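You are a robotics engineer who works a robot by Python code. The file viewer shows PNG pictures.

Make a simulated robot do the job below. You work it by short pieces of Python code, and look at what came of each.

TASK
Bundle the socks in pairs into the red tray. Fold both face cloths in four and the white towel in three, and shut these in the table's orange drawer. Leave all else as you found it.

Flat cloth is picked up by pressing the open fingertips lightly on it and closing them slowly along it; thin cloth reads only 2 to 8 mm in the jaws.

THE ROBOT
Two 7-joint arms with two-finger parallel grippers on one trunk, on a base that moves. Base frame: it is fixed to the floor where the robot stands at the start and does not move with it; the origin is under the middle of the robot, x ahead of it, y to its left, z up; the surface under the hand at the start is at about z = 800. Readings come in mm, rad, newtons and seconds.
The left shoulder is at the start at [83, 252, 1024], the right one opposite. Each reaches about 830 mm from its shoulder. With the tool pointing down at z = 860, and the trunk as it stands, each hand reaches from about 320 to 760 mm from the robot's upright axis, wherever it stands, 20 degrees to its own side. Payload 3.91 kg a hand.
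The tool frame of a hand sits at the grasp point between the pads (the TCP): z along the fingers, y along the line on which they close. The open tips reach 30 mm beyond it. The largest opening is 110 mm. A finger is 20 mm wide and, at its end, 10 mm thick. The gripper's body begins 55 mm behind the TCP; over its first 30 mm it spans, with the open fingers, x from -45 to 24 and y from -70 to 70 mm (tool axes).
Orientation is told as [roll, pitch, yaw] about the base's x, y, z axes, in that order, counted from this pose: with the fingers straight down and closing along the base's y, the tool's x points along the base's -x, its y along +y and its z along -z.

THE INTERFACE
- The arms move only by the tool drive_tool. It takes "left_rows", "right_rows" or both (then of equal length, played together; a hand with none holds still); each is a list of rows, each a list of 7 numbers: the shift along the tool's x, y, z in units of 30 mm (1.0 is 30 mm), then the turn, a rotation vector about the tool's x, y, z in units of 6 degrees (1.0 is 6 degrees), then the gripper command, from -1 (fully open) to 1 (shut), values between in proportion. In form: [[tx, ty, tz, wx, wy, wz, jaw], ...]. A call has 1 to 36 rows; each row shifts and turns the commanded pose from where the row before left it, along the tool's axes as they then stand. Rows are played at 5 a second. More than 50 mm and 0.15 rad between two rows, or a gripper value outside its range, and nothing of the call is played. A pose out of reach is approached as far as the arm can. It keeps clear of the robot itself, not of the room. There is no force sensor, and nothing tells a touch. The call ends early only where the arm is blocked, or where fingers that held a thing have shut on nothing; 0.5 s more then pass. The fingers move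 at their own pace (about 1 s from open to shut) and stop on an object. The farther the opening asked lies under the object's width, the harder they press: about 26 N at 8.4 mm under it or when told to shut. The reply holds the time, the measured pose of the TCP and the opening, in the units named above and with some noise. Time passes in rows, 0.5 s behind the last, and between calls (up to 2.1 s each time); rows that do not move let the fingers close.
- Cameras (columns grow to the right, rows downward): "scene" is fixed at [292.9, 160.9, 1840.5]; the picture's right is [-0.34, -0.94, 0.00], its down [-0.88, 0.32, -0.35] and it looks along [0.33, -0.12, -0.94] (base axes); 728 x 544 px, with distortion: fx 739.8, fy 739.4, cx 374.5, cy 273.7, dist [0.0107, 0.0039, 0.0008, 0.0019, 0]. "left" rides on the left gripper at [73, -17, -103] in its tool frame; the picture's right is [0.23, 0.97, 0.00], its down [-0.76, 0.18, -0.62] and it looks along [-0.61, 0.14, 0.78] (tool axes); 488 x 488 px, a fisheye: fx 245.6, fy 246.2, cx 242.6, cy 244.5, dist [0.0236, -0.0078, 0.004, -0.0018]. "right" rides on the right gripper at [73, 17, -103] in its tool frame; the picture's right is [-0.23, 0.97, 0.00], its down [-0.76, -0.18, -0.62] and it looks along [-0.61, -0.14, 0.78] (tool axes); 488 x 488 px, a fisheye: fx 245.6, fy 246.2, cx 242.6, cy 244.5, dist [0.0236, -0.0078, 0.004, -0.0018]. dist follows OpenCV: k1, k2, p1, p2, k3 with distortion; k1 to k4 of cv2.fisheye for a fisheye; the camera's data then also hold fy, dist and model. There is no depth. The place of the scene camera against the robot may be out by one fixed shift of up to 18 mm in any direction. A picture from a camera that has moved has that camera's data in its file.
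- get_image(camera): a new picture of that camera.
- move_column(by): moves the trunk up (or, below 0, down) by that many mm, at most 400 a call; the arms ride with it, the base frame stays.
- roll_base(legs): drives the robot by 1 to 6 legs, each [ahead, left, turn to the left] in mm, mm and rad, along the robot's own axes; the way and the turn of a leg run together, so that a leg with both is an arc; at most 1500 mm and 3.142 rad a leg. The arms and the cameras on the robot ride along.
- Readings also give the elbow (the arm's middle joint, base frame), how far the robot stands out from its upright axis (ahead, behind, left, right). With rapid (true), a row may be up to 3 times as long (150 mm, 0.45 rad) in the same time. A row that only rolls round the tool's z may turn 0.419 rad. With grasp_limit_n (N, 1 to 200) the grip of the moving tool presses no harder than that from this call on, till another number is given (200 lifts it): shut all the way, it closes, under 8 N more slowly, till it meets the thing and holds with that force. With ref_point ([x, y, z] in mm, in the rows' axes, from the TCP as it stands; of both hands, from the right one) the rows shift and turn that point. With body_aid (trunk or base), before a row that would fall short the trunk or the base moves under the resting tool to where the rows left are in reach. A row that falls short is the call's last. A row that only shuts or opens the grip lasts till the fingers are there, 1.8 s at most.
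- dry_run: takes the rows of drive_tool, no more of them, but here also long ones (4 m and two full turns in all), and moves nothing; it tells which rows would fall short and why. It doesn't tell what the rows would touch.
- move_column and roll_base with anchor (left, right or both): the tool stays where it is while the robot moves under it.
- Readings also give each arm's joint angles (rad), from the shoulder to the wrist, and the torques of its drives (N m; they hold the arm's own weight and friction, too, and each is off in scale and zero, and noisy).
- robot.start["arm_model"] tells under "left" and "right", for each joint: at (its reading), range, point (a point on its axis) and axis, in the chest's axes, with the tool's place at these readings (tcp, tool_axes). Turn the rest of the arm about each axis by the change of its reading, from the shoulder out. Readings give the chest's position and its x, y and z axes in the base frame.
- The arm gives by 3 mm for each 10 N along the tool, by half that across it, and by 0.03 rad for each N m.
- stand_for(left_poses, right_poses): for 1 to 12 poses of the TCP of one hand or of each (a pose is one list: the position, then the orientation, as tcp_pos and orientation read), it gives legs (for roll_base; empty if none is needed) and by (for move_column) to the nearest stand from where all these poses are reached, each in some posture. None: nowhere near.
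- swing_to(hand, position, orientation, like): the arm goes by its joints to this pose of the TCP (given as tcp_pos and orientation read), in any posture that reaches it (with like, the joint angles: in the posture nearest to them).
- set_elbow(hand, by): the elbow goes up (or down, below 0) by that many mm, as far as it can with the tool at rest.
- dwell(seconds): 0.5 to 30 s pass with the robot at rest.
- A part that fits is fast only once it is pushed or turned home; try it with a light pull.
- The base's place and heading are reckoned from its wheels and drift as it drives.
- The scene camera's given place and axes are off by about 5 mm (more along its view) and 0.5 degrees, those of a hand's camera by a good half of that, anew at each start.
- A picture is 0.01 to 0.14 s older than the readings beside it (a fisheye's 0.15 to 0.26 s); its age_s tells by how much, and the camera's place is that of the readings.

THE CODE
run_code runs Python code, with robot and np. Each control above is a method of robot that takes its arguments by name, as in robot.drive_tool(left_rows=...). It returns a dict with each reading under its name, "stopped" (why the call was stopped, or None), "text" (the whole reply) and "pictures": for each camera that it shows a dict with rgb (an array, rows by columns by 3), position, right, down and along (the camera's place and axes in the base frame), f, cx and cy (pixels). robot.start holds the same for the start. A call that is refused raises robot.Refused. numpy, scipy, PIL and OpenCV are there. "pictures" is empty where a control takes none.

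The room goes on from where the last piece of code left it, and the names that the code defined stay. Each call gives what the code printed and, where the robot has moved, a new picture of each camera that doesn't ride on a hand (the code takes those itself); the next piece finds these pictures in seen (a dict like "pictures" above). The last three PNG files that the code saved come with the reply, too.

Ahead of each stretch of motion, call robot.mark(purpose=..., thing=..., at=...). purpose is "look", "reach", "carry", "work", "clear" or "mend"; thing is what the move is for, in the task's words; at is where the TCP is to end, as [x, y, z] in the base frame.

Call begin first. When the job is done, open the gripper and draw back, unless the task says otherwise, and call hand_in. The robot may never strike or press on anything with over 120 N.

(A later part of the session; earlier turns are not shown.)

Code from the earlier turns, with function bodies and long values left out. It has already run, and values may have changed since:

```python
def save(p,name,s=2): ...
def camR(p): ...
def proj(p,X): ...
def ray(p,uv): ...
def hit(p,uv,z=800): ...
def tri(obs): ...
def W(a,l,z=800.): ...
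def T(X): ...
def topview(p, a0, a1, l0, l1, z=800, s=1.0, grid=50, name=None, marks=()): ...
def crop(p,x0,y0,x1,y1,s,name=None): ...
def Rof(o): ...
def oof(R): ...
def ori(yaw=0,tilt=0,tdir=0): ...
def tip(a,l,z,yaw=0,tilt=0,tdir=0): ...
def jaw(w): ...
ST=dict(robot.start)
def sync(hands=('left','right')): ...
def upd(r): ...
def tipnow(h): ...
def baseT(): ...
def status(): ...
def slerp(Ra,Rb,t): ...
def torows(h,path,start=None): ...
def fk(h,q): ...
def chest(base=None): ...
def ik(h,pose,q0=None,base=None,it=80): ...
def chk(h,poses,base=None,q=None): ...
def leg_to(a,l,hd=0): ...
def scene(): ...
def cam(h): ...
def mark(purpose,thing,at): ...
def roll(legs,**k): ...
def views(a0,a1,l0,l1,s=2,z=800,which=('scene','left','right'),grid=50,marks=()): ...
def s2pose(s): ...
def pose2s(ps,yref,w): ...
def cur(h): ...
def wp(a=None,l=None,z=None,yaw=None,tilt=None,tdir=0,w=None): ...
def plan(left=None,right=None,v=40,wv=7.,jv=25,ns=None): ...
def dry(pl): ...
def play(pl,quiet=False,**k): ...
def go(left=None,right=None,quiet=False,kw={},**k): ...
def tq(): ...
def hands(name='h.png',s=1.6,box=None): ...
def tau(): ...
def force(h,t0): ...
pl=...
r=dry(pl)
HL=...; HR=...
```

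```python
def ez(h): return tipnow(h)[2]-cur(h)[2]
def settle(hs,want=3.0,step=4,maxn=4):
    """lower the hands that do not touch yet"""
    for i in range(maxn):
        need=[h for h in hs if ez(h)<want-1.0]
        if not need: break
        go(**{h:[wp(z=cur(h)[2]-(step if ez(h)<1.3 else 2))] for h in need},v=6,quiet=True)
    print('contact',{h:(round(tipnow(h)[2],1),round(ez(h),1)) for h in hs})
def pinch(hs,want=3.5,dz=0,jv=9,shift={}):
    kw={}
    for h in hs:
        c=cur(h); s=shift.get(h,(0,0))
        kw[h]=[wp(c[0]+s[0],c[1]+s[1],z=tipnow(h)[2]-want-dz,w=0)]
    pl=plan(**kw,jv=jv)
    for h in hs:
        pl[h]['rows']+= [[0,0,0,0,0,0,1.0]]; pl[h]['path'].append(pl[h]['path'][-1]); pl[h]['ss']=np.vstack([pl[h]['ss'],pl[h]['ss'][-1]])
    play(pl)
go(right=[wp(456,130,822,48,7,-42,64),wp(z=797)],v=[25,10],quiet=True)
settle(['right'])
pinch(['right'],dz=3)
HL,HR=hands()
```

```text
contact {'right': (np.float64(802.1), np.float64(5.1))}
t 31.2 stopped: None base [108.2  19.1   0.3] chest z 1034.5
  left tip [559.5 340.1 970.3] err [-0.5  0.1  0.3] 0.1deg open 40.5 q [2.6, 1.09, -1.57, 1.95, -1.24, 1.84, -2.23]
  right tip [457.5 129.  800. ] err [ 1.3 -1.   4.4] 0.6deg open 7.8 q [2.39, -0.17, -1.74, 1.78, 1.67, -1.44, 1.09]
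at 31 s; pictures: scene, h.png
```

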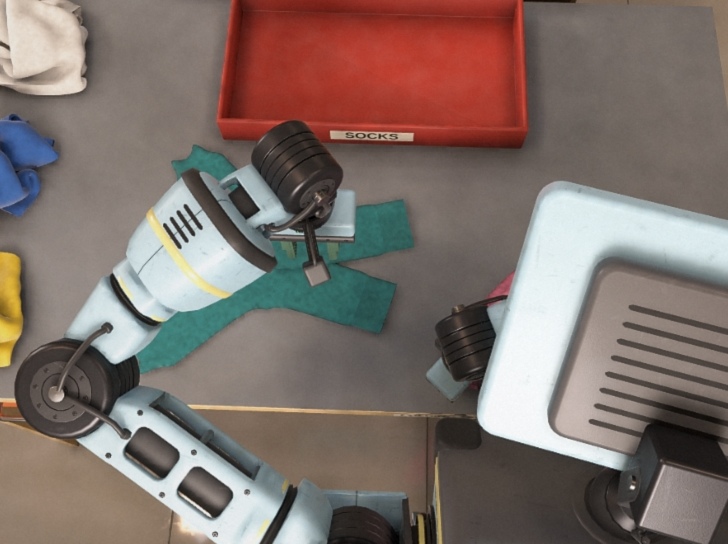

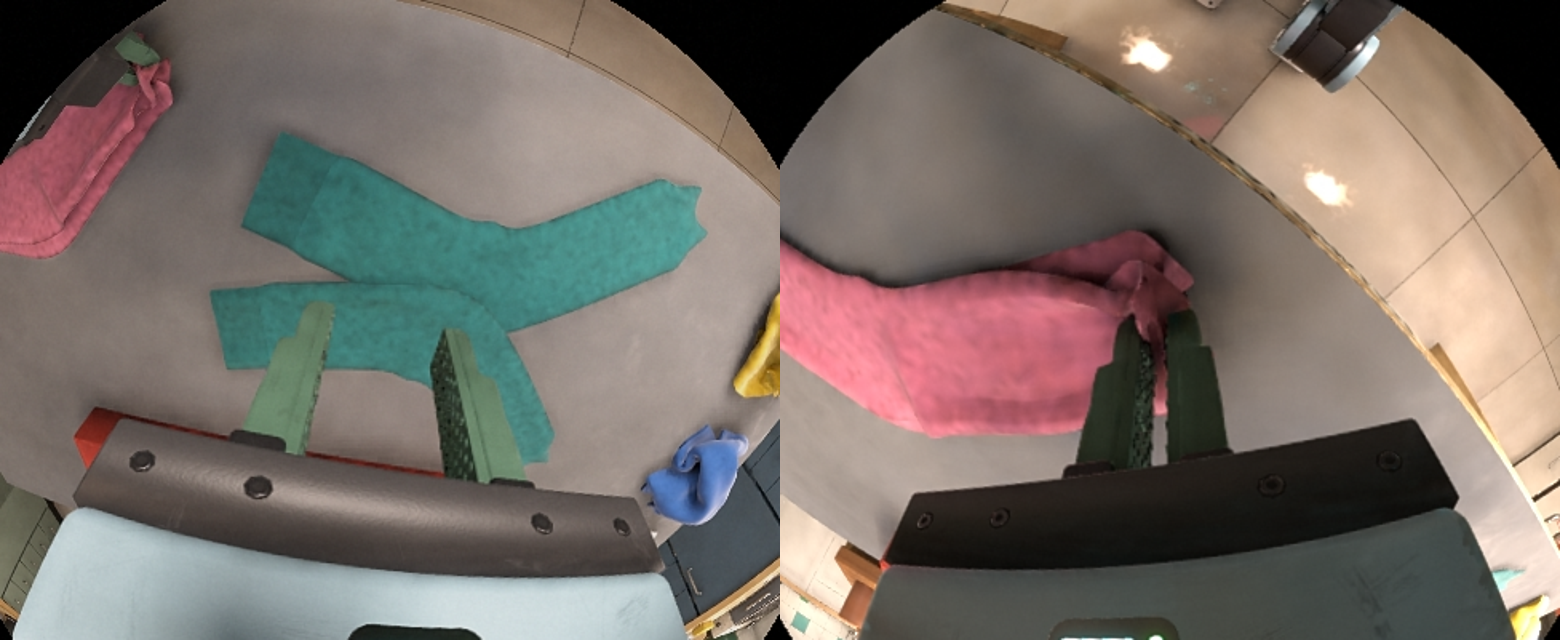

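```python
pl=plan(right=[wp(478,104,862,44,7,-42),wp(548,0,922,20,5,90),wp(574,-95,885,0,25,88),wp(573,-142,822,-5,40,85)],v=28)
r=dry(pl)
if 'every row' in r['text']:
    mark('work','fold the pink socks',pl['right']['path'][-1][0])
    play(pl)
    HL,HR=hands()
```

```text
dry 15 rows: every row is in reach
t 34.8 stopped: None base [108.3  19.1   0.3] chest z 1035.2
  left tip [559.9 340.7 970.2] err [-0.1  0.8  0.2] 0.2deg open 40.5 q [2.6, 1.09, -1.57, 1.95, -1.24, 1.84, -2.23]
  right tip [ 573.3 -142.   822.6] err [0.2 0.1 0.7] 0.4deg open 6.5 q [2.05, 1.13, -1.52, 2.09, 1.89, -0.95, 0.92]
at 35 s; pictures: scene, h.png
```

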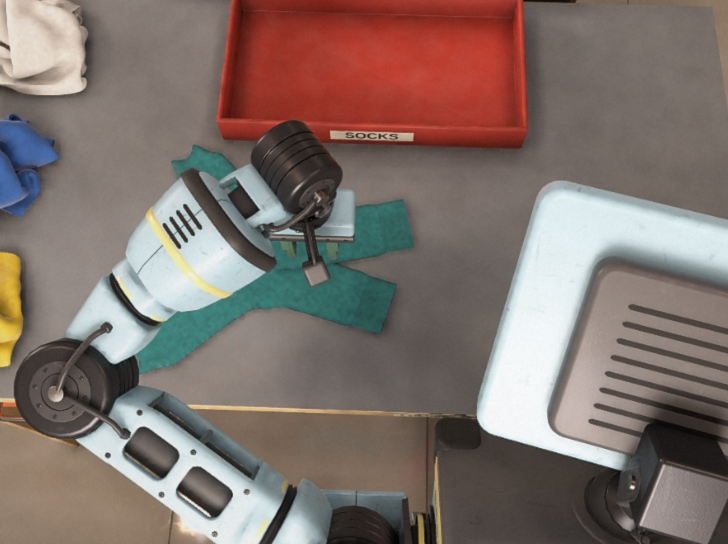

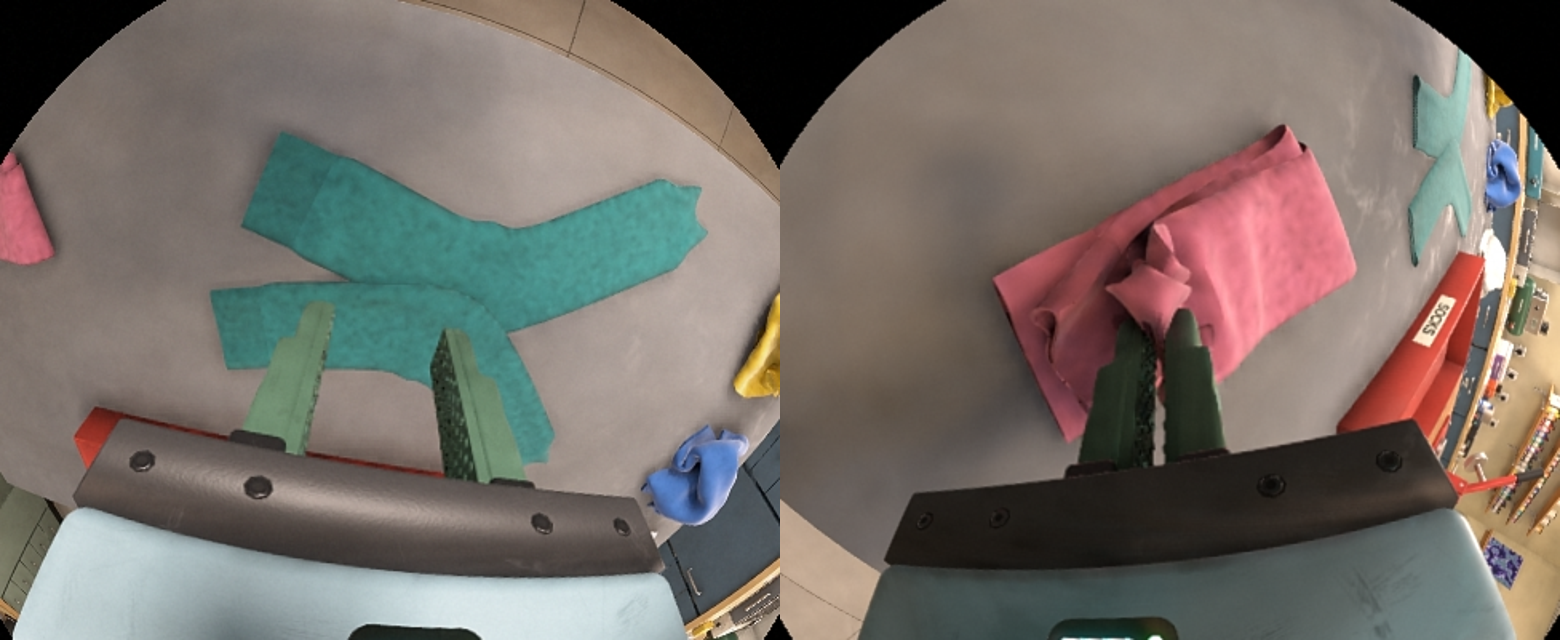

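```python
mark('reach','folded end of the pink socks',W(585,-25,830))
go(right=[wp(573,-150,832,w=24),wp(574,-165,875,-3,28,88,w=45),wp(583,-40,900,0,0,w=70)],v=[8,25,35],jv=12)
HL,HR=hands()
topview(HL,480,700,-250,130,z=815,s=2.5,name='t0.png',grid=25)
topview(HR,480,700,-250,130,z=808,s=2.5,name='t1.png',marks=[tipnow('right')],grid=25);
```

```text
t 36.9 stopped: None base [108.2  19.1   0.3] chest z 1034.5
  left tip [560.  340.2 970.2] err [-0.   0.2  0.2] 0.1deg open 40.5 q [2.6, 1.09, -1.57, 1.95, -1.24, 1.84, -2.23]
  right tip [583.4 -40.3 901. ] err [ 0.3 -0.2  1. ] 0.4deg open 70.5 q [2.46, 0.41, -1.62, 1.8, 1.84, -1.58, 1.38]
at 37 s; pictures: scene, h.png, t0.png, t1.png
```

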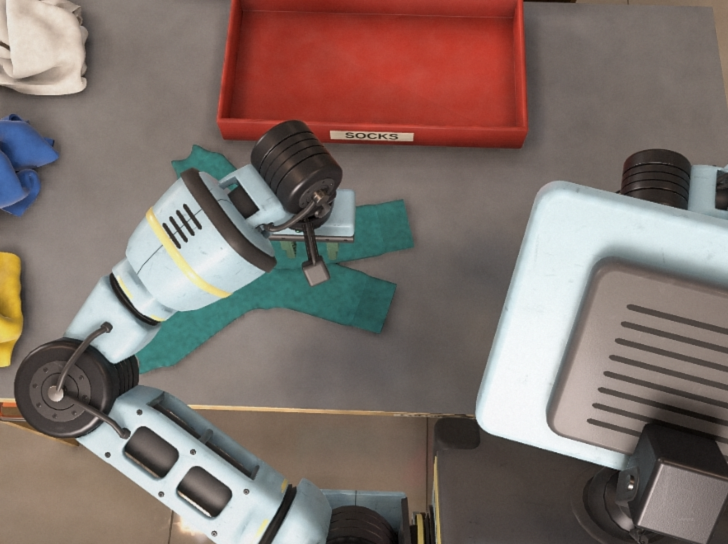

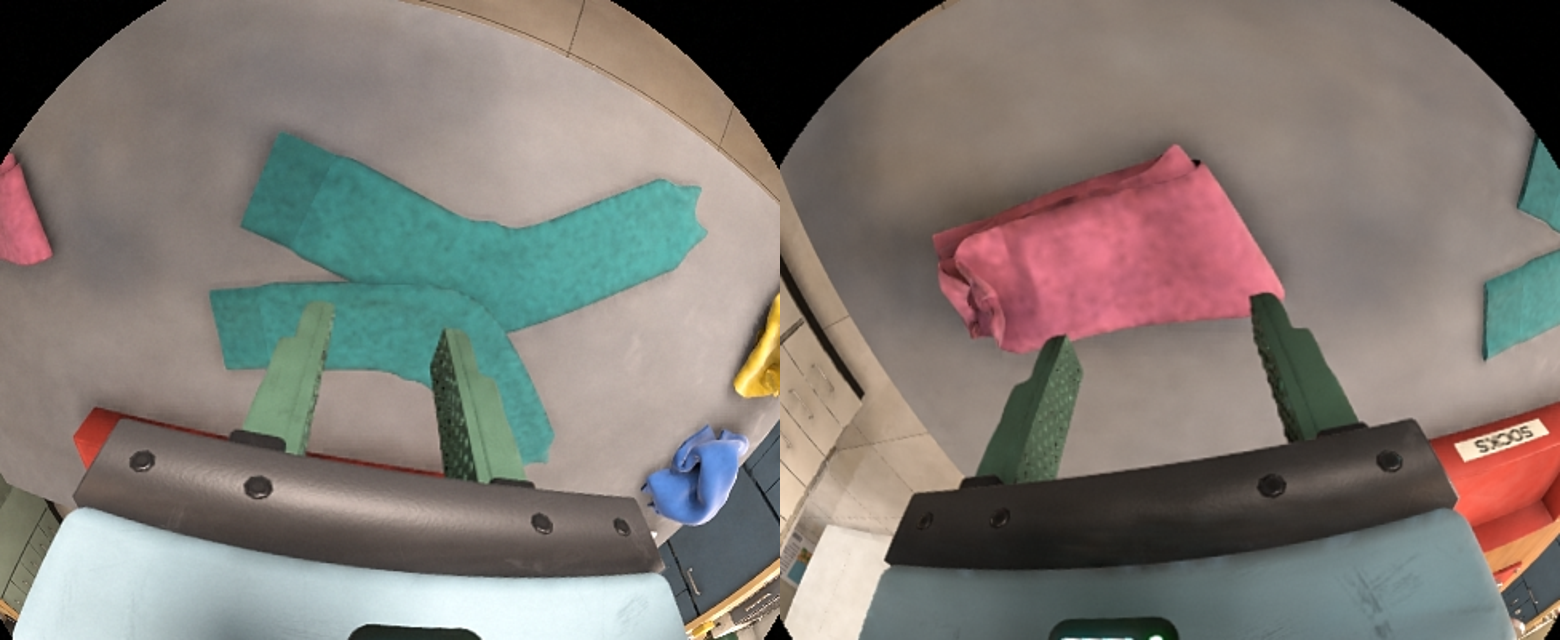

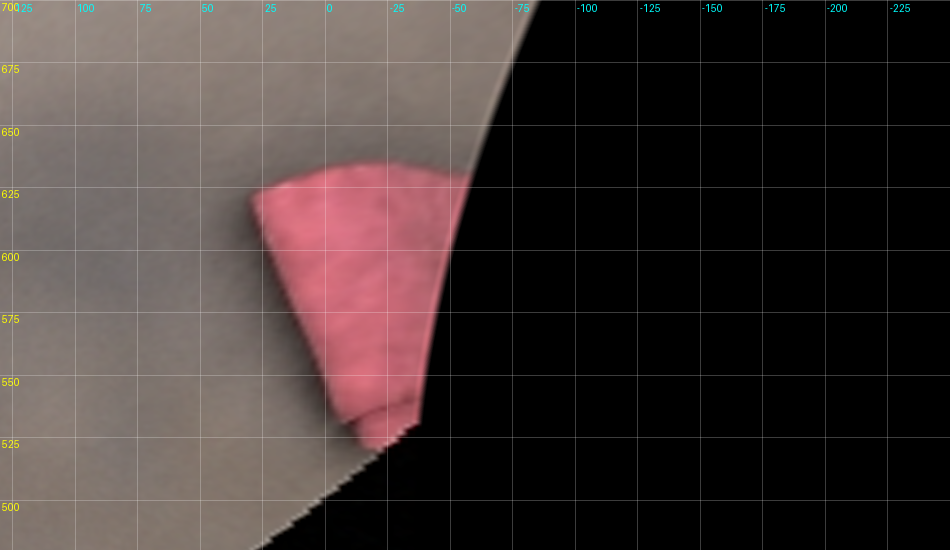

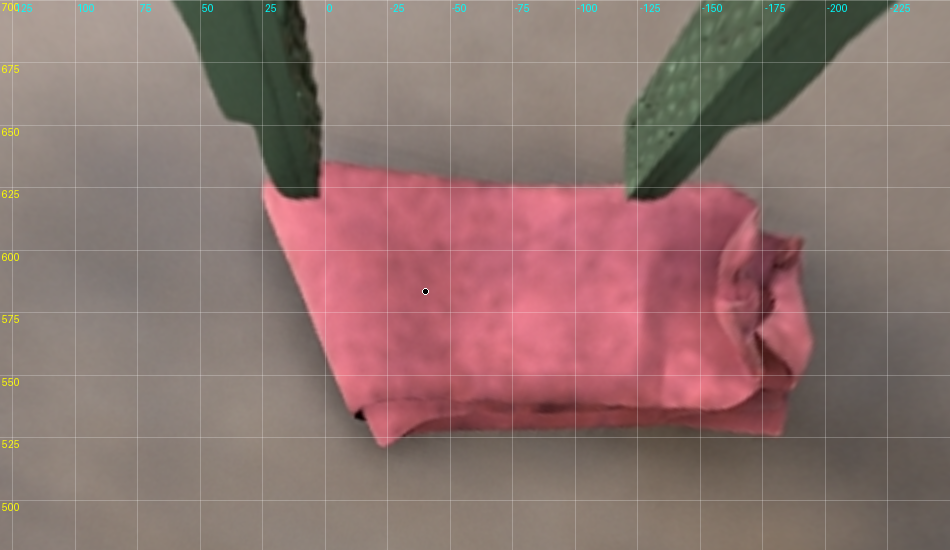

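```python
go(right=[wp(583,-13,840,12,7,-78,56),wp(z=799)],v=[25,12],quiet=True)
settle(['right'])
pinch(['right'],dz=3)
HL,HR=hands()
```

```text
contact {'right': (np.float64(801.1), np.float64(2.1))}
t 41.5 stopped: None base [108.2  19.1   0.3] chest z 1036.4
  left tip [559.3 339.7 970.4] err [-0.7 -0.3  0.4] 0.1deg open 40.5 q [2.59, 1.09, -1.57, 1.95, -1.24, 1.84, -2.23]
  right tip [584.7 -14.6 801.8] err [ 1.4 -1.3  7.1] 0.8deg open 7.8 q [2.32, 0.25, -1.76, 1.75, 1.64, -1.52, 1.27]
at 42 s; pictures: scene, h.png
```

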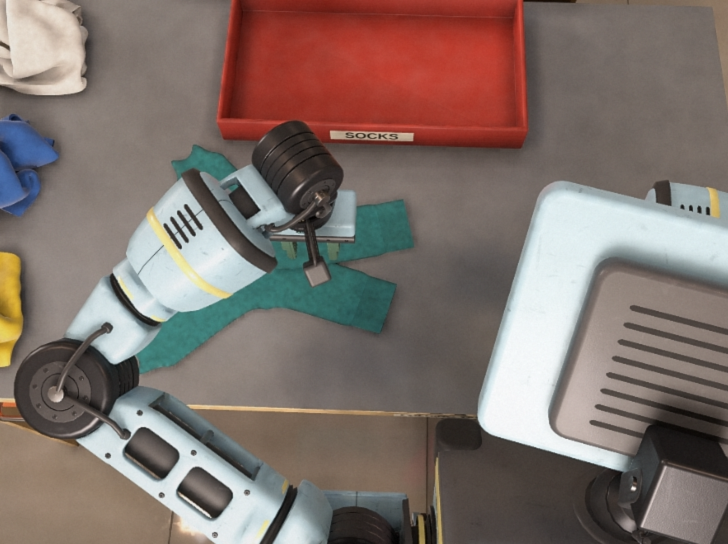

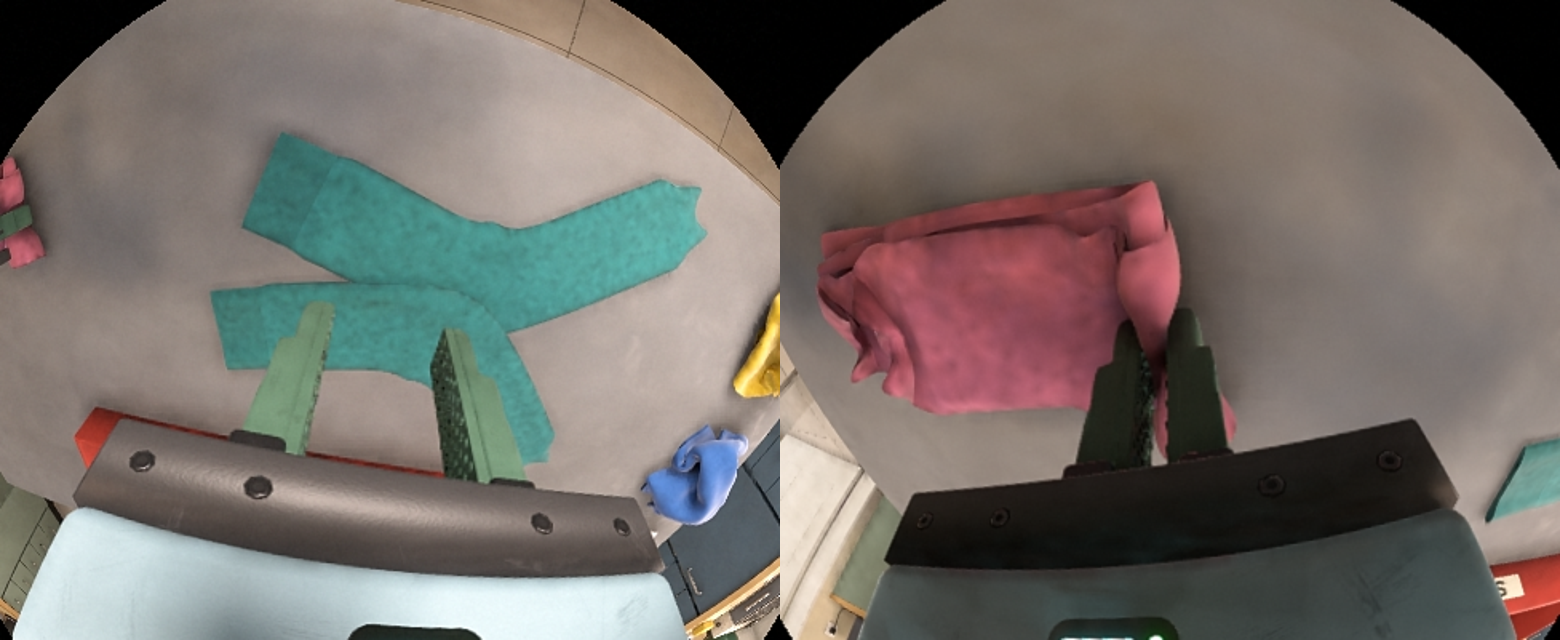

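```python
pl=plan(right=[wp(582,-30,848,8,5,90),wp(578,-78,866,0,32,88),wp(575,-120,828,-4,56,86)],v=20)
r=dry(pl)
if 'every row' in r['text']:
    mark('work','roll the pink socks into a bundle',pl['right']['path'][-1][0])
    play(pl)
    HL,HR=hands()
```

```text
dry 11 rows: every row is in reach
t 44.2 stopped: None base [108.2  19.1   0.3] chest z 1034.3
  left tip [559.8 340.3 970.1] err [-0.2  0.3  0.1] 0.2deg open 40.5 q [2.6, 1.09, -1.57, 1.95, -1.24, 1.84, -2.23]
  right tip [ 575.6 -119.6  828.5] err [0.5 0.4 0.5] 0.1deg open 7.3 q [1.83, 1.15, -1.39, 2.05, 2.12, -0.78, 0.63]
at 44 s; pictures: scene, h.png
```

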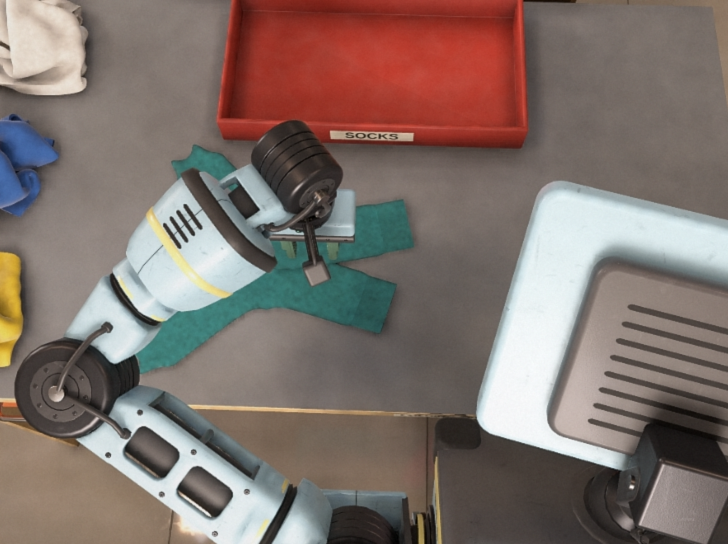

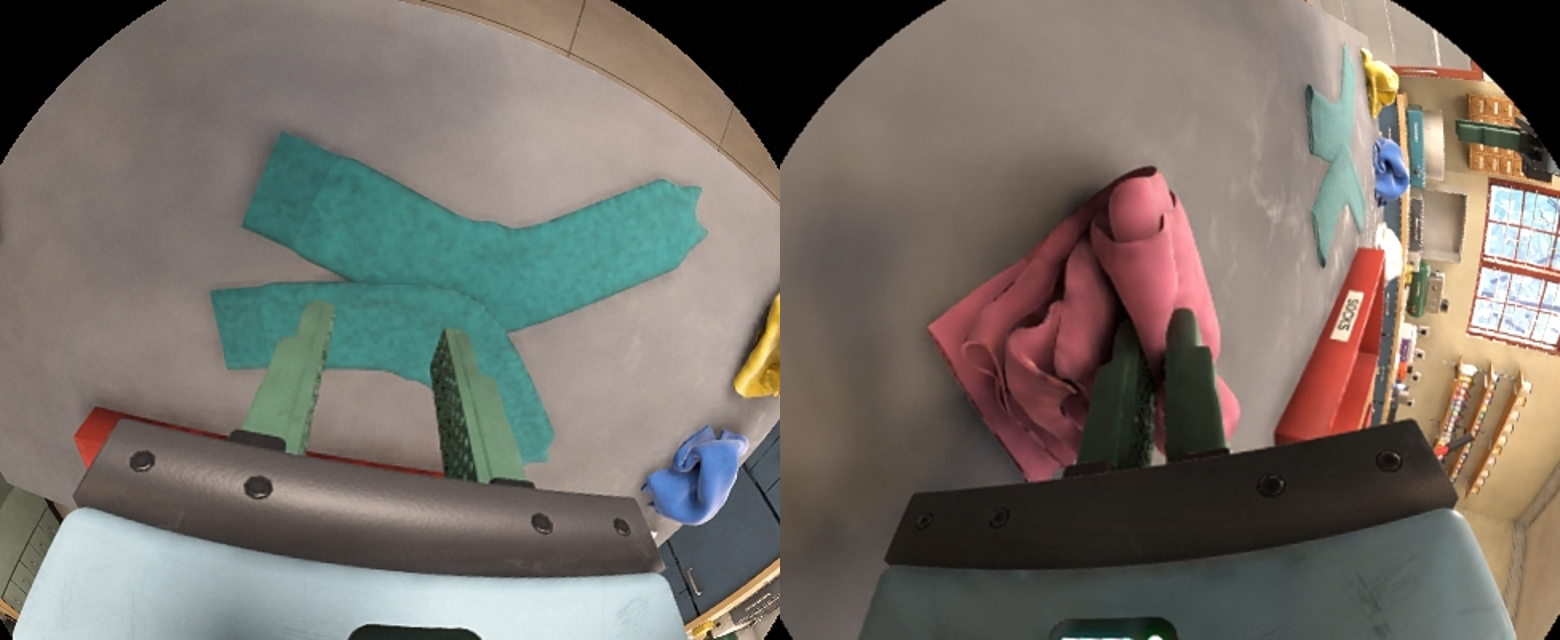

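```python
topview(HR,480,700,-260,30,z=800,s=3,name='t0.png',marks=[tipnow('right')],grid=25)
topview(HR,480,700,-260,30,z=820,s=3,name='t1.png',marks=[tipnow('right')],grid=25)
crop(HR,70,80,320,320,4,'t2.png');
```

```text
at 44 s; pictures: t0.png, t1.png, t2.png
```

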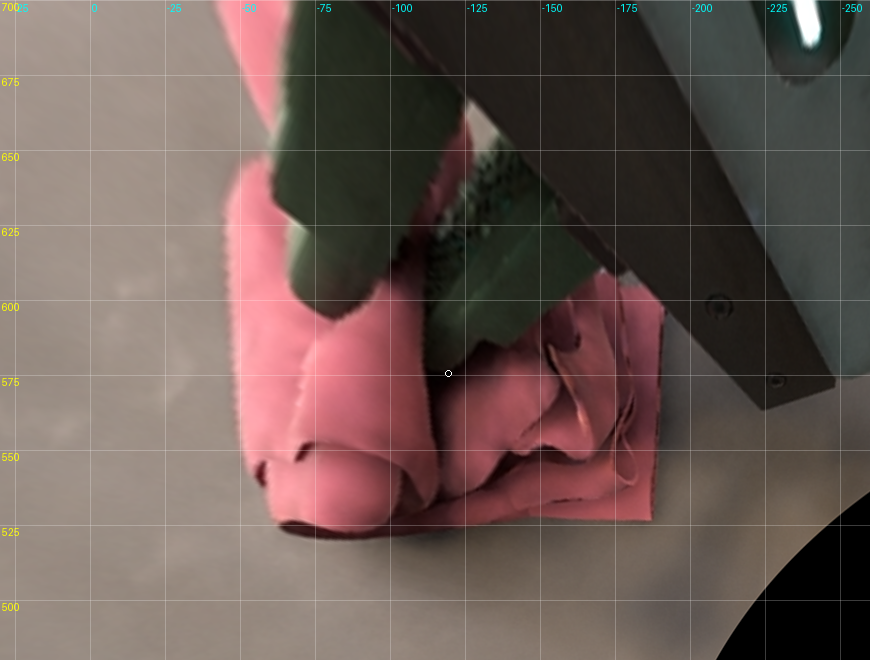

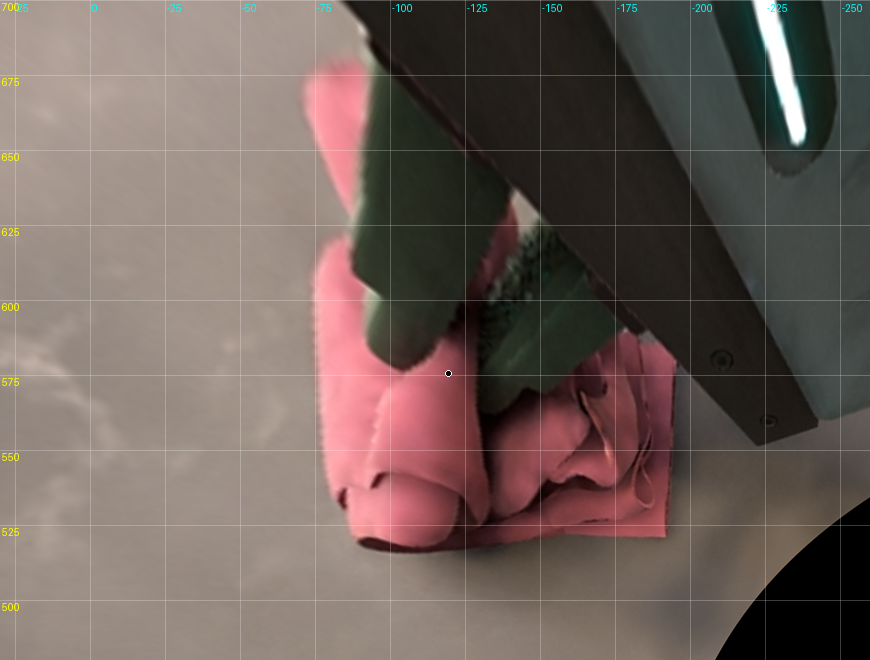

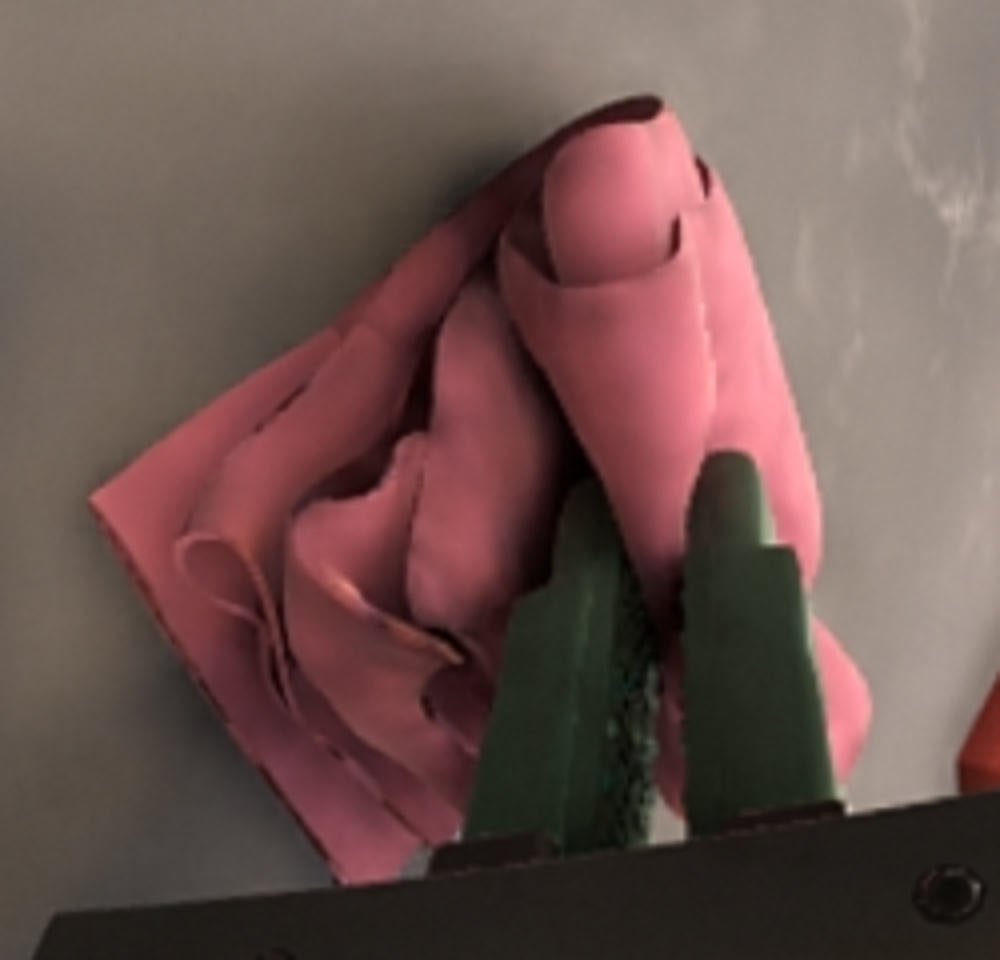

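```python
mark('work','roll the pink socks into a bundle',W(572,-192,842))
go(right=[wp(574,-142,836,-4,58,86),wp(572,-166,824,-4,60,86)],v=12)
HL,HR=hands()
topview(HR,480,700,-280,10,z=805,s=3,name='t0.png',marks=[tipnow('right')],grid=25);
```

```text
t 45.9 stopped: None base [108.2  19.1   0.3] chest z 1034.3
  left tip [559.9 340.3 969.9] err [-0.1  0.3 -0.1] 0.2deg open 40.5 q [2.6, 1.09, -1.57, 1.95, -1.24, 1.84, -2.23]
  right tip [ 572.2 -166.   824. ] err [ 0.1 -0.   0. ] 0.1deg open 7.3 q [1.71, 1.26, -1.31, 2.0, 2.32, -0.83, 0.37]
at 46 s; pictures: scene, h.png, t0.png
```

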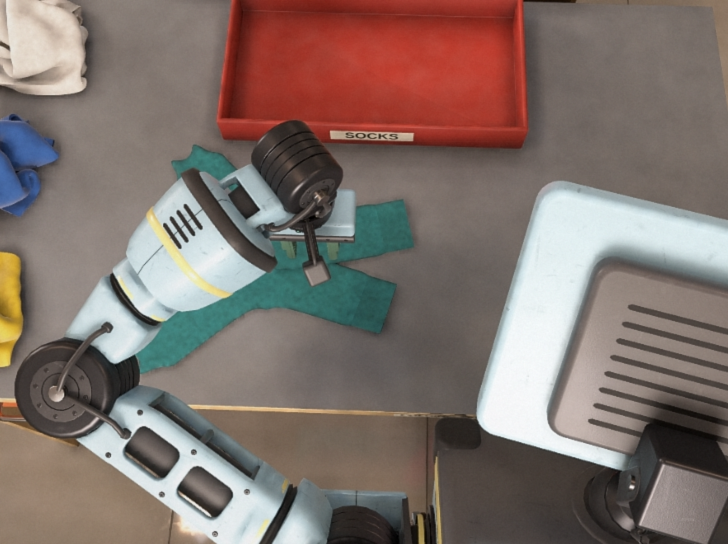

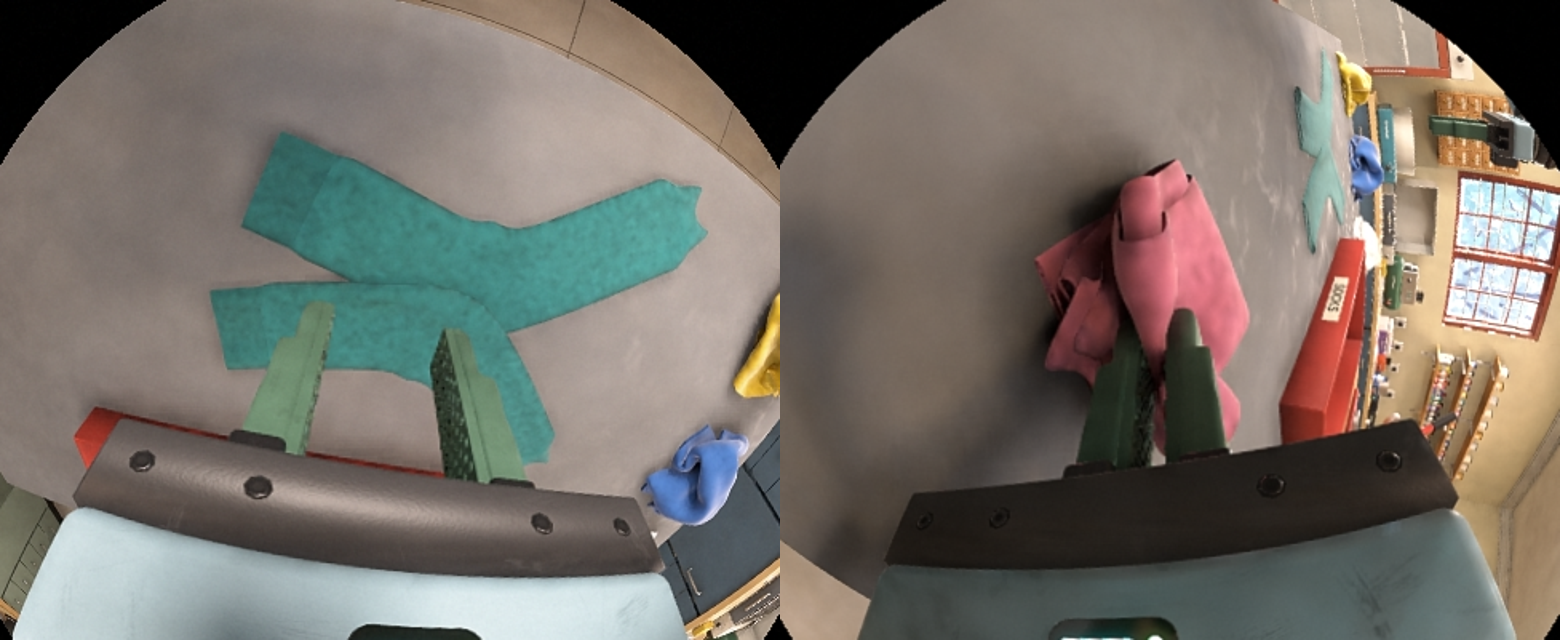

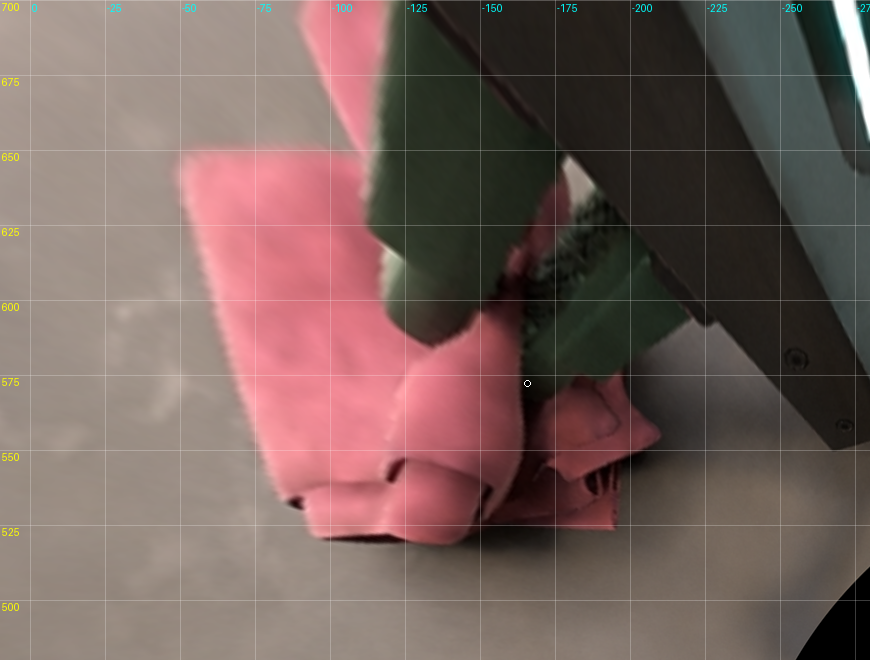

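```python
mark('reach','pink bundle',W(575,-145,835))
go(right=[wp(572,-170,831,w=24),wp(572,-205,868,-4,48,86,w=40),wp(585,-165,915,-2,12,88,w=90),wp(582,-148,895,0,0,w=110)],v=[8,22,30,25],jv=[10,20,25,25])
HL,HR=hands()
topview(HR,480,700,-280,10,z=812,s=3,name='t0.png',marks=[tipnow('right')],grid=25);
```

```text
t 49.0 stopped: None base [108.3  19.1   0.3] chest z 1038.7
  left tip [560.  340.1 970. ] err [0.  0.1 0. ] 0.1deg open 40.5 q [2.59, 1.09, -1.57, 1.95, -1.25, 1.83, -2.23]
  right tip [ 581.8 -148.3  896. ] err [-0.3 -0.2  1. ] 0.3deg open 109.6 q [2.31, 0.72, -1.48, 1.95, 1.74, -1.71, 1.25]
at 49 s; pictures: scene, h.png, t0.png
```

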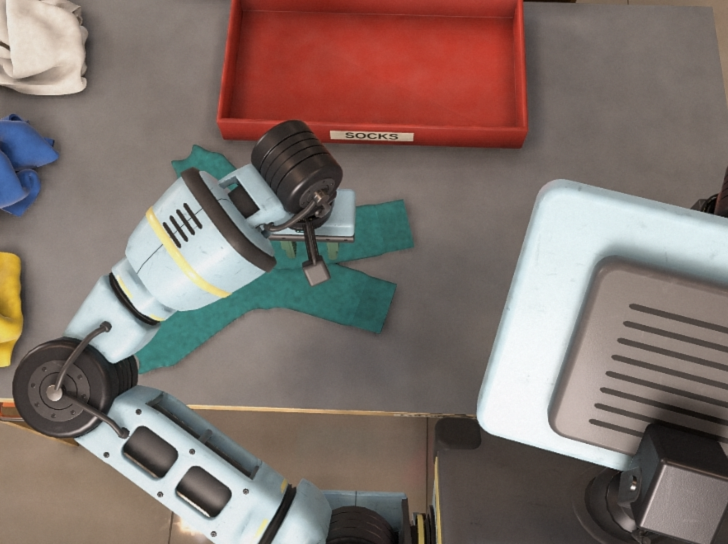

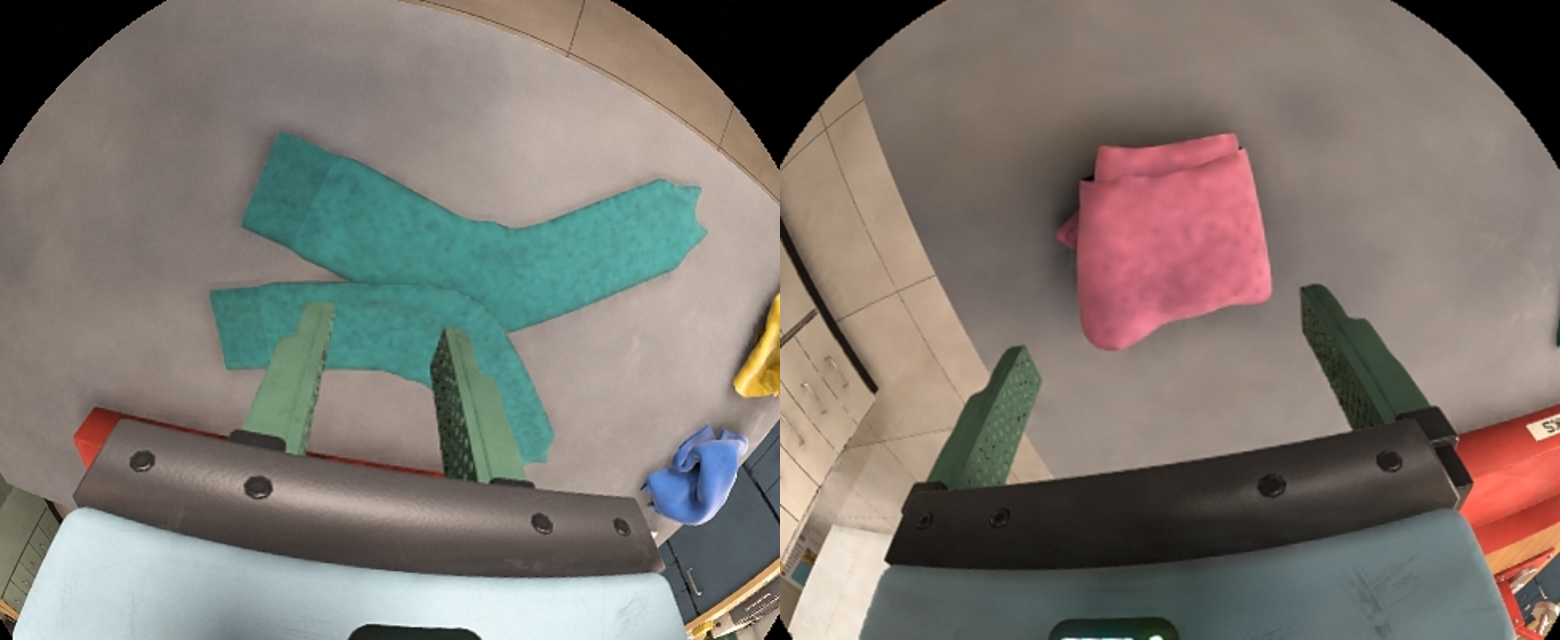

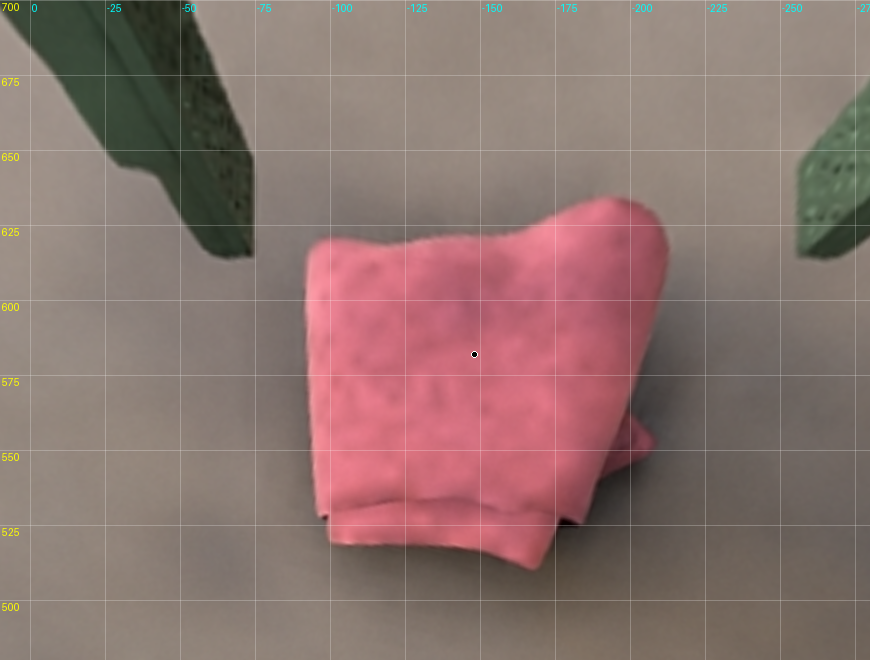

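```python
go(right=[wp(573,-142,850,88,0,w=110),wp(571,-142,797,90)],v=[25,16],wv=8,quiet=True)
settle(['right'])
HL,HR=hands('h0.png')
pinch(['right'],want=2,jv=12)
HL,HR=hands()
```

```text
contact {'right': (np.float64(796.1), np.float64(3.1))}
t 58.5 stopped: None base [108.2  19.1   0.3] chest z 1035.5
  left tip [559.6 340.3 970.1] err [-0.4  0.3  0.1] 0.2deg open 40.5 q [2.6, 1.09, -1.57, 1.95, -1.24, 1.84, -2.23]
  right tip [ 570.6 -141.5  796. ] err [-0.5  0.6  1.9] 0.2deg open 18.4 q [2.1, 0.73, -1.52, 2.03, 1.53, -1.6, -0.27]
at 59 s; pictures: scene, h0.png, h.png
```

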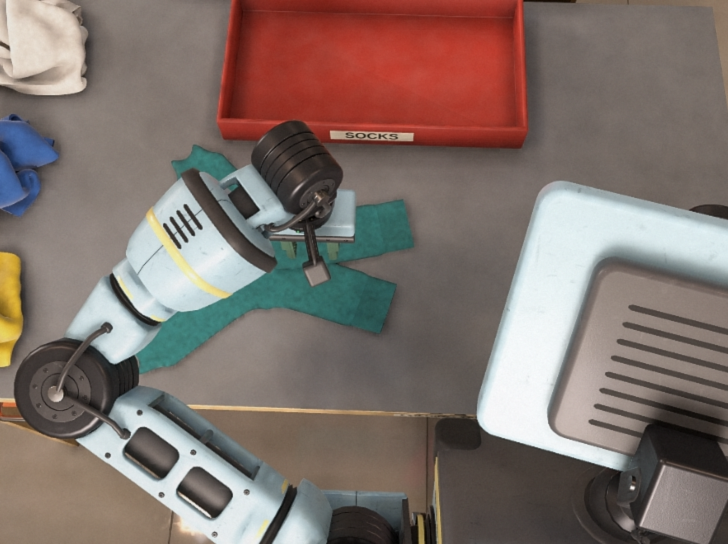

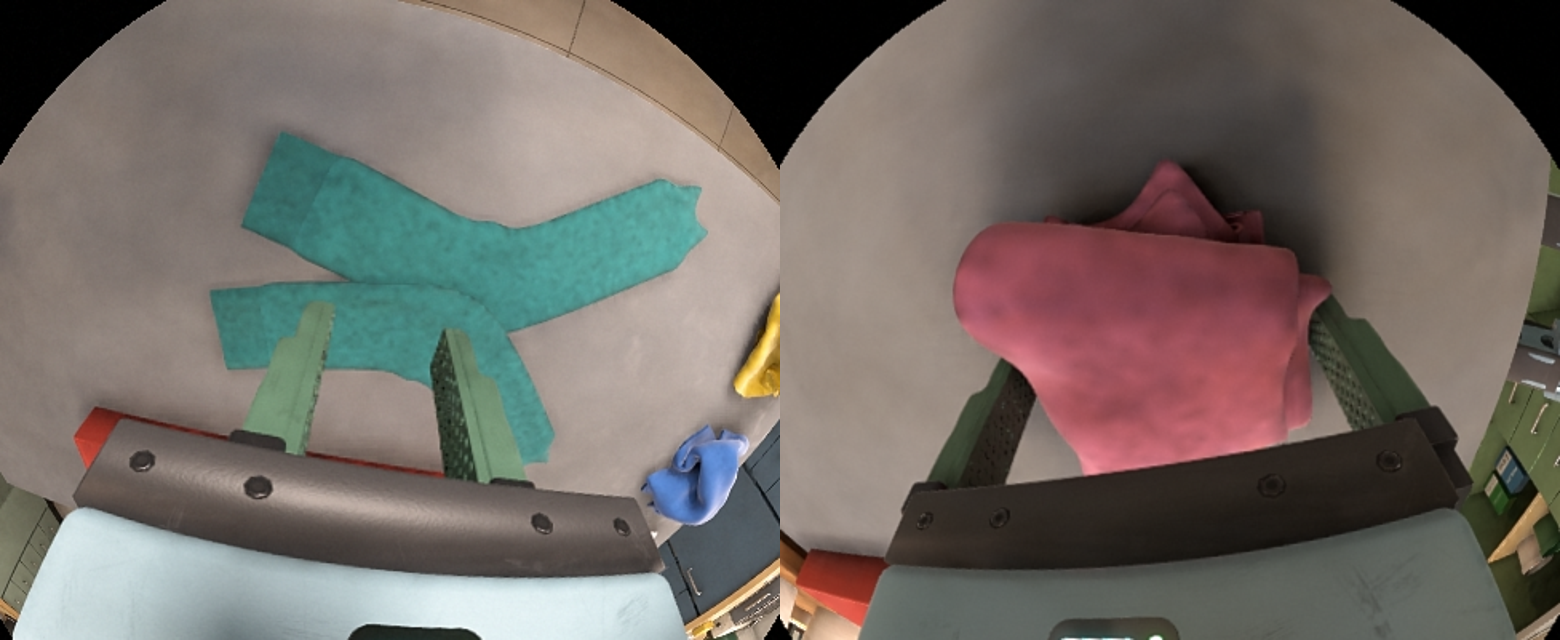

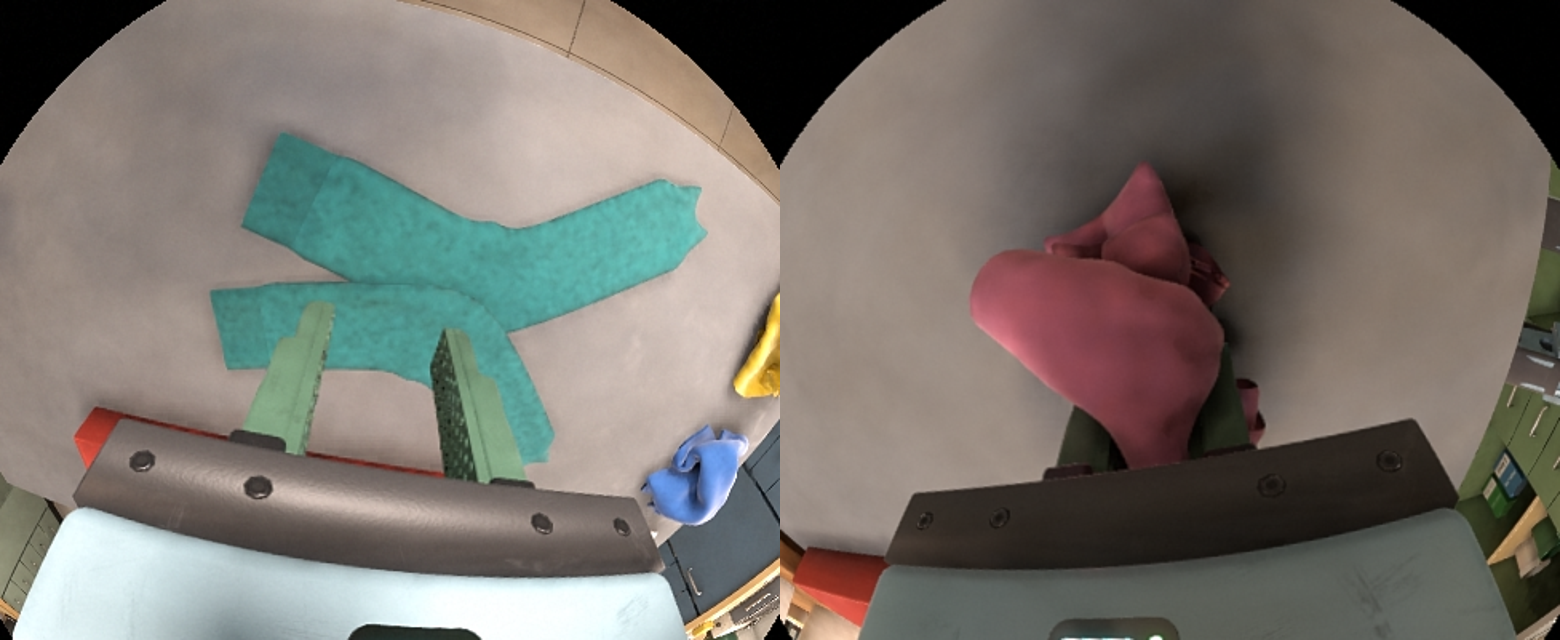

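```python
b=(115,410)
chk('right',[tip(700,220,915,150),tip(935,150,900,180,22,0),tip(935,150,805,180,22,0)],b)
mark('carry','pink bundle to the red tray',W(925,150,835))
go(right=[wp(580,-145,860,100),wp(660,-175,915,150)],v=35,quiet=True)
HL,HR=hands('h0.png')
print(ST['right_opening'])
if ST['right_opening']>10:
    r=roll([leg_to(*b)])
    HL,HR=hands()
```

```text
right [700. 220. 945.] err 0 0 [2.29, 0.57, -1.42, 1.45, 1.65, -1.79, -1.72]
right [923.8 150.  927.8] err 15 2 [2.3, 0.16, -1.62, 0.32, 1.57, -1.27, -2.97]
right [923.8 150.  832.8] err 11 1 [2.16, 0.16, -1.64, 0.31, 1.57, -1.13, -2.97]
17.0
t 74.9 stopped: None base [117.1 411.7  -0.5] chest z 1032.0
  left tip [570.5 728.4 970.1] err [0. 0. 0.] 0.0deg open 40.5 q [2.6, 1.08, -1.57, 1.95, -1.23, 1.85, -2.23]
  right tip [667.2 213.  915.4] err [0. 0. 0.] 0.0deg open 17.0 q [2.3, 0.65, -1.41, 1.62, 1.68, -1.8, -1.62]
at 75 s; pictures: scene, h0.png, h.png
```

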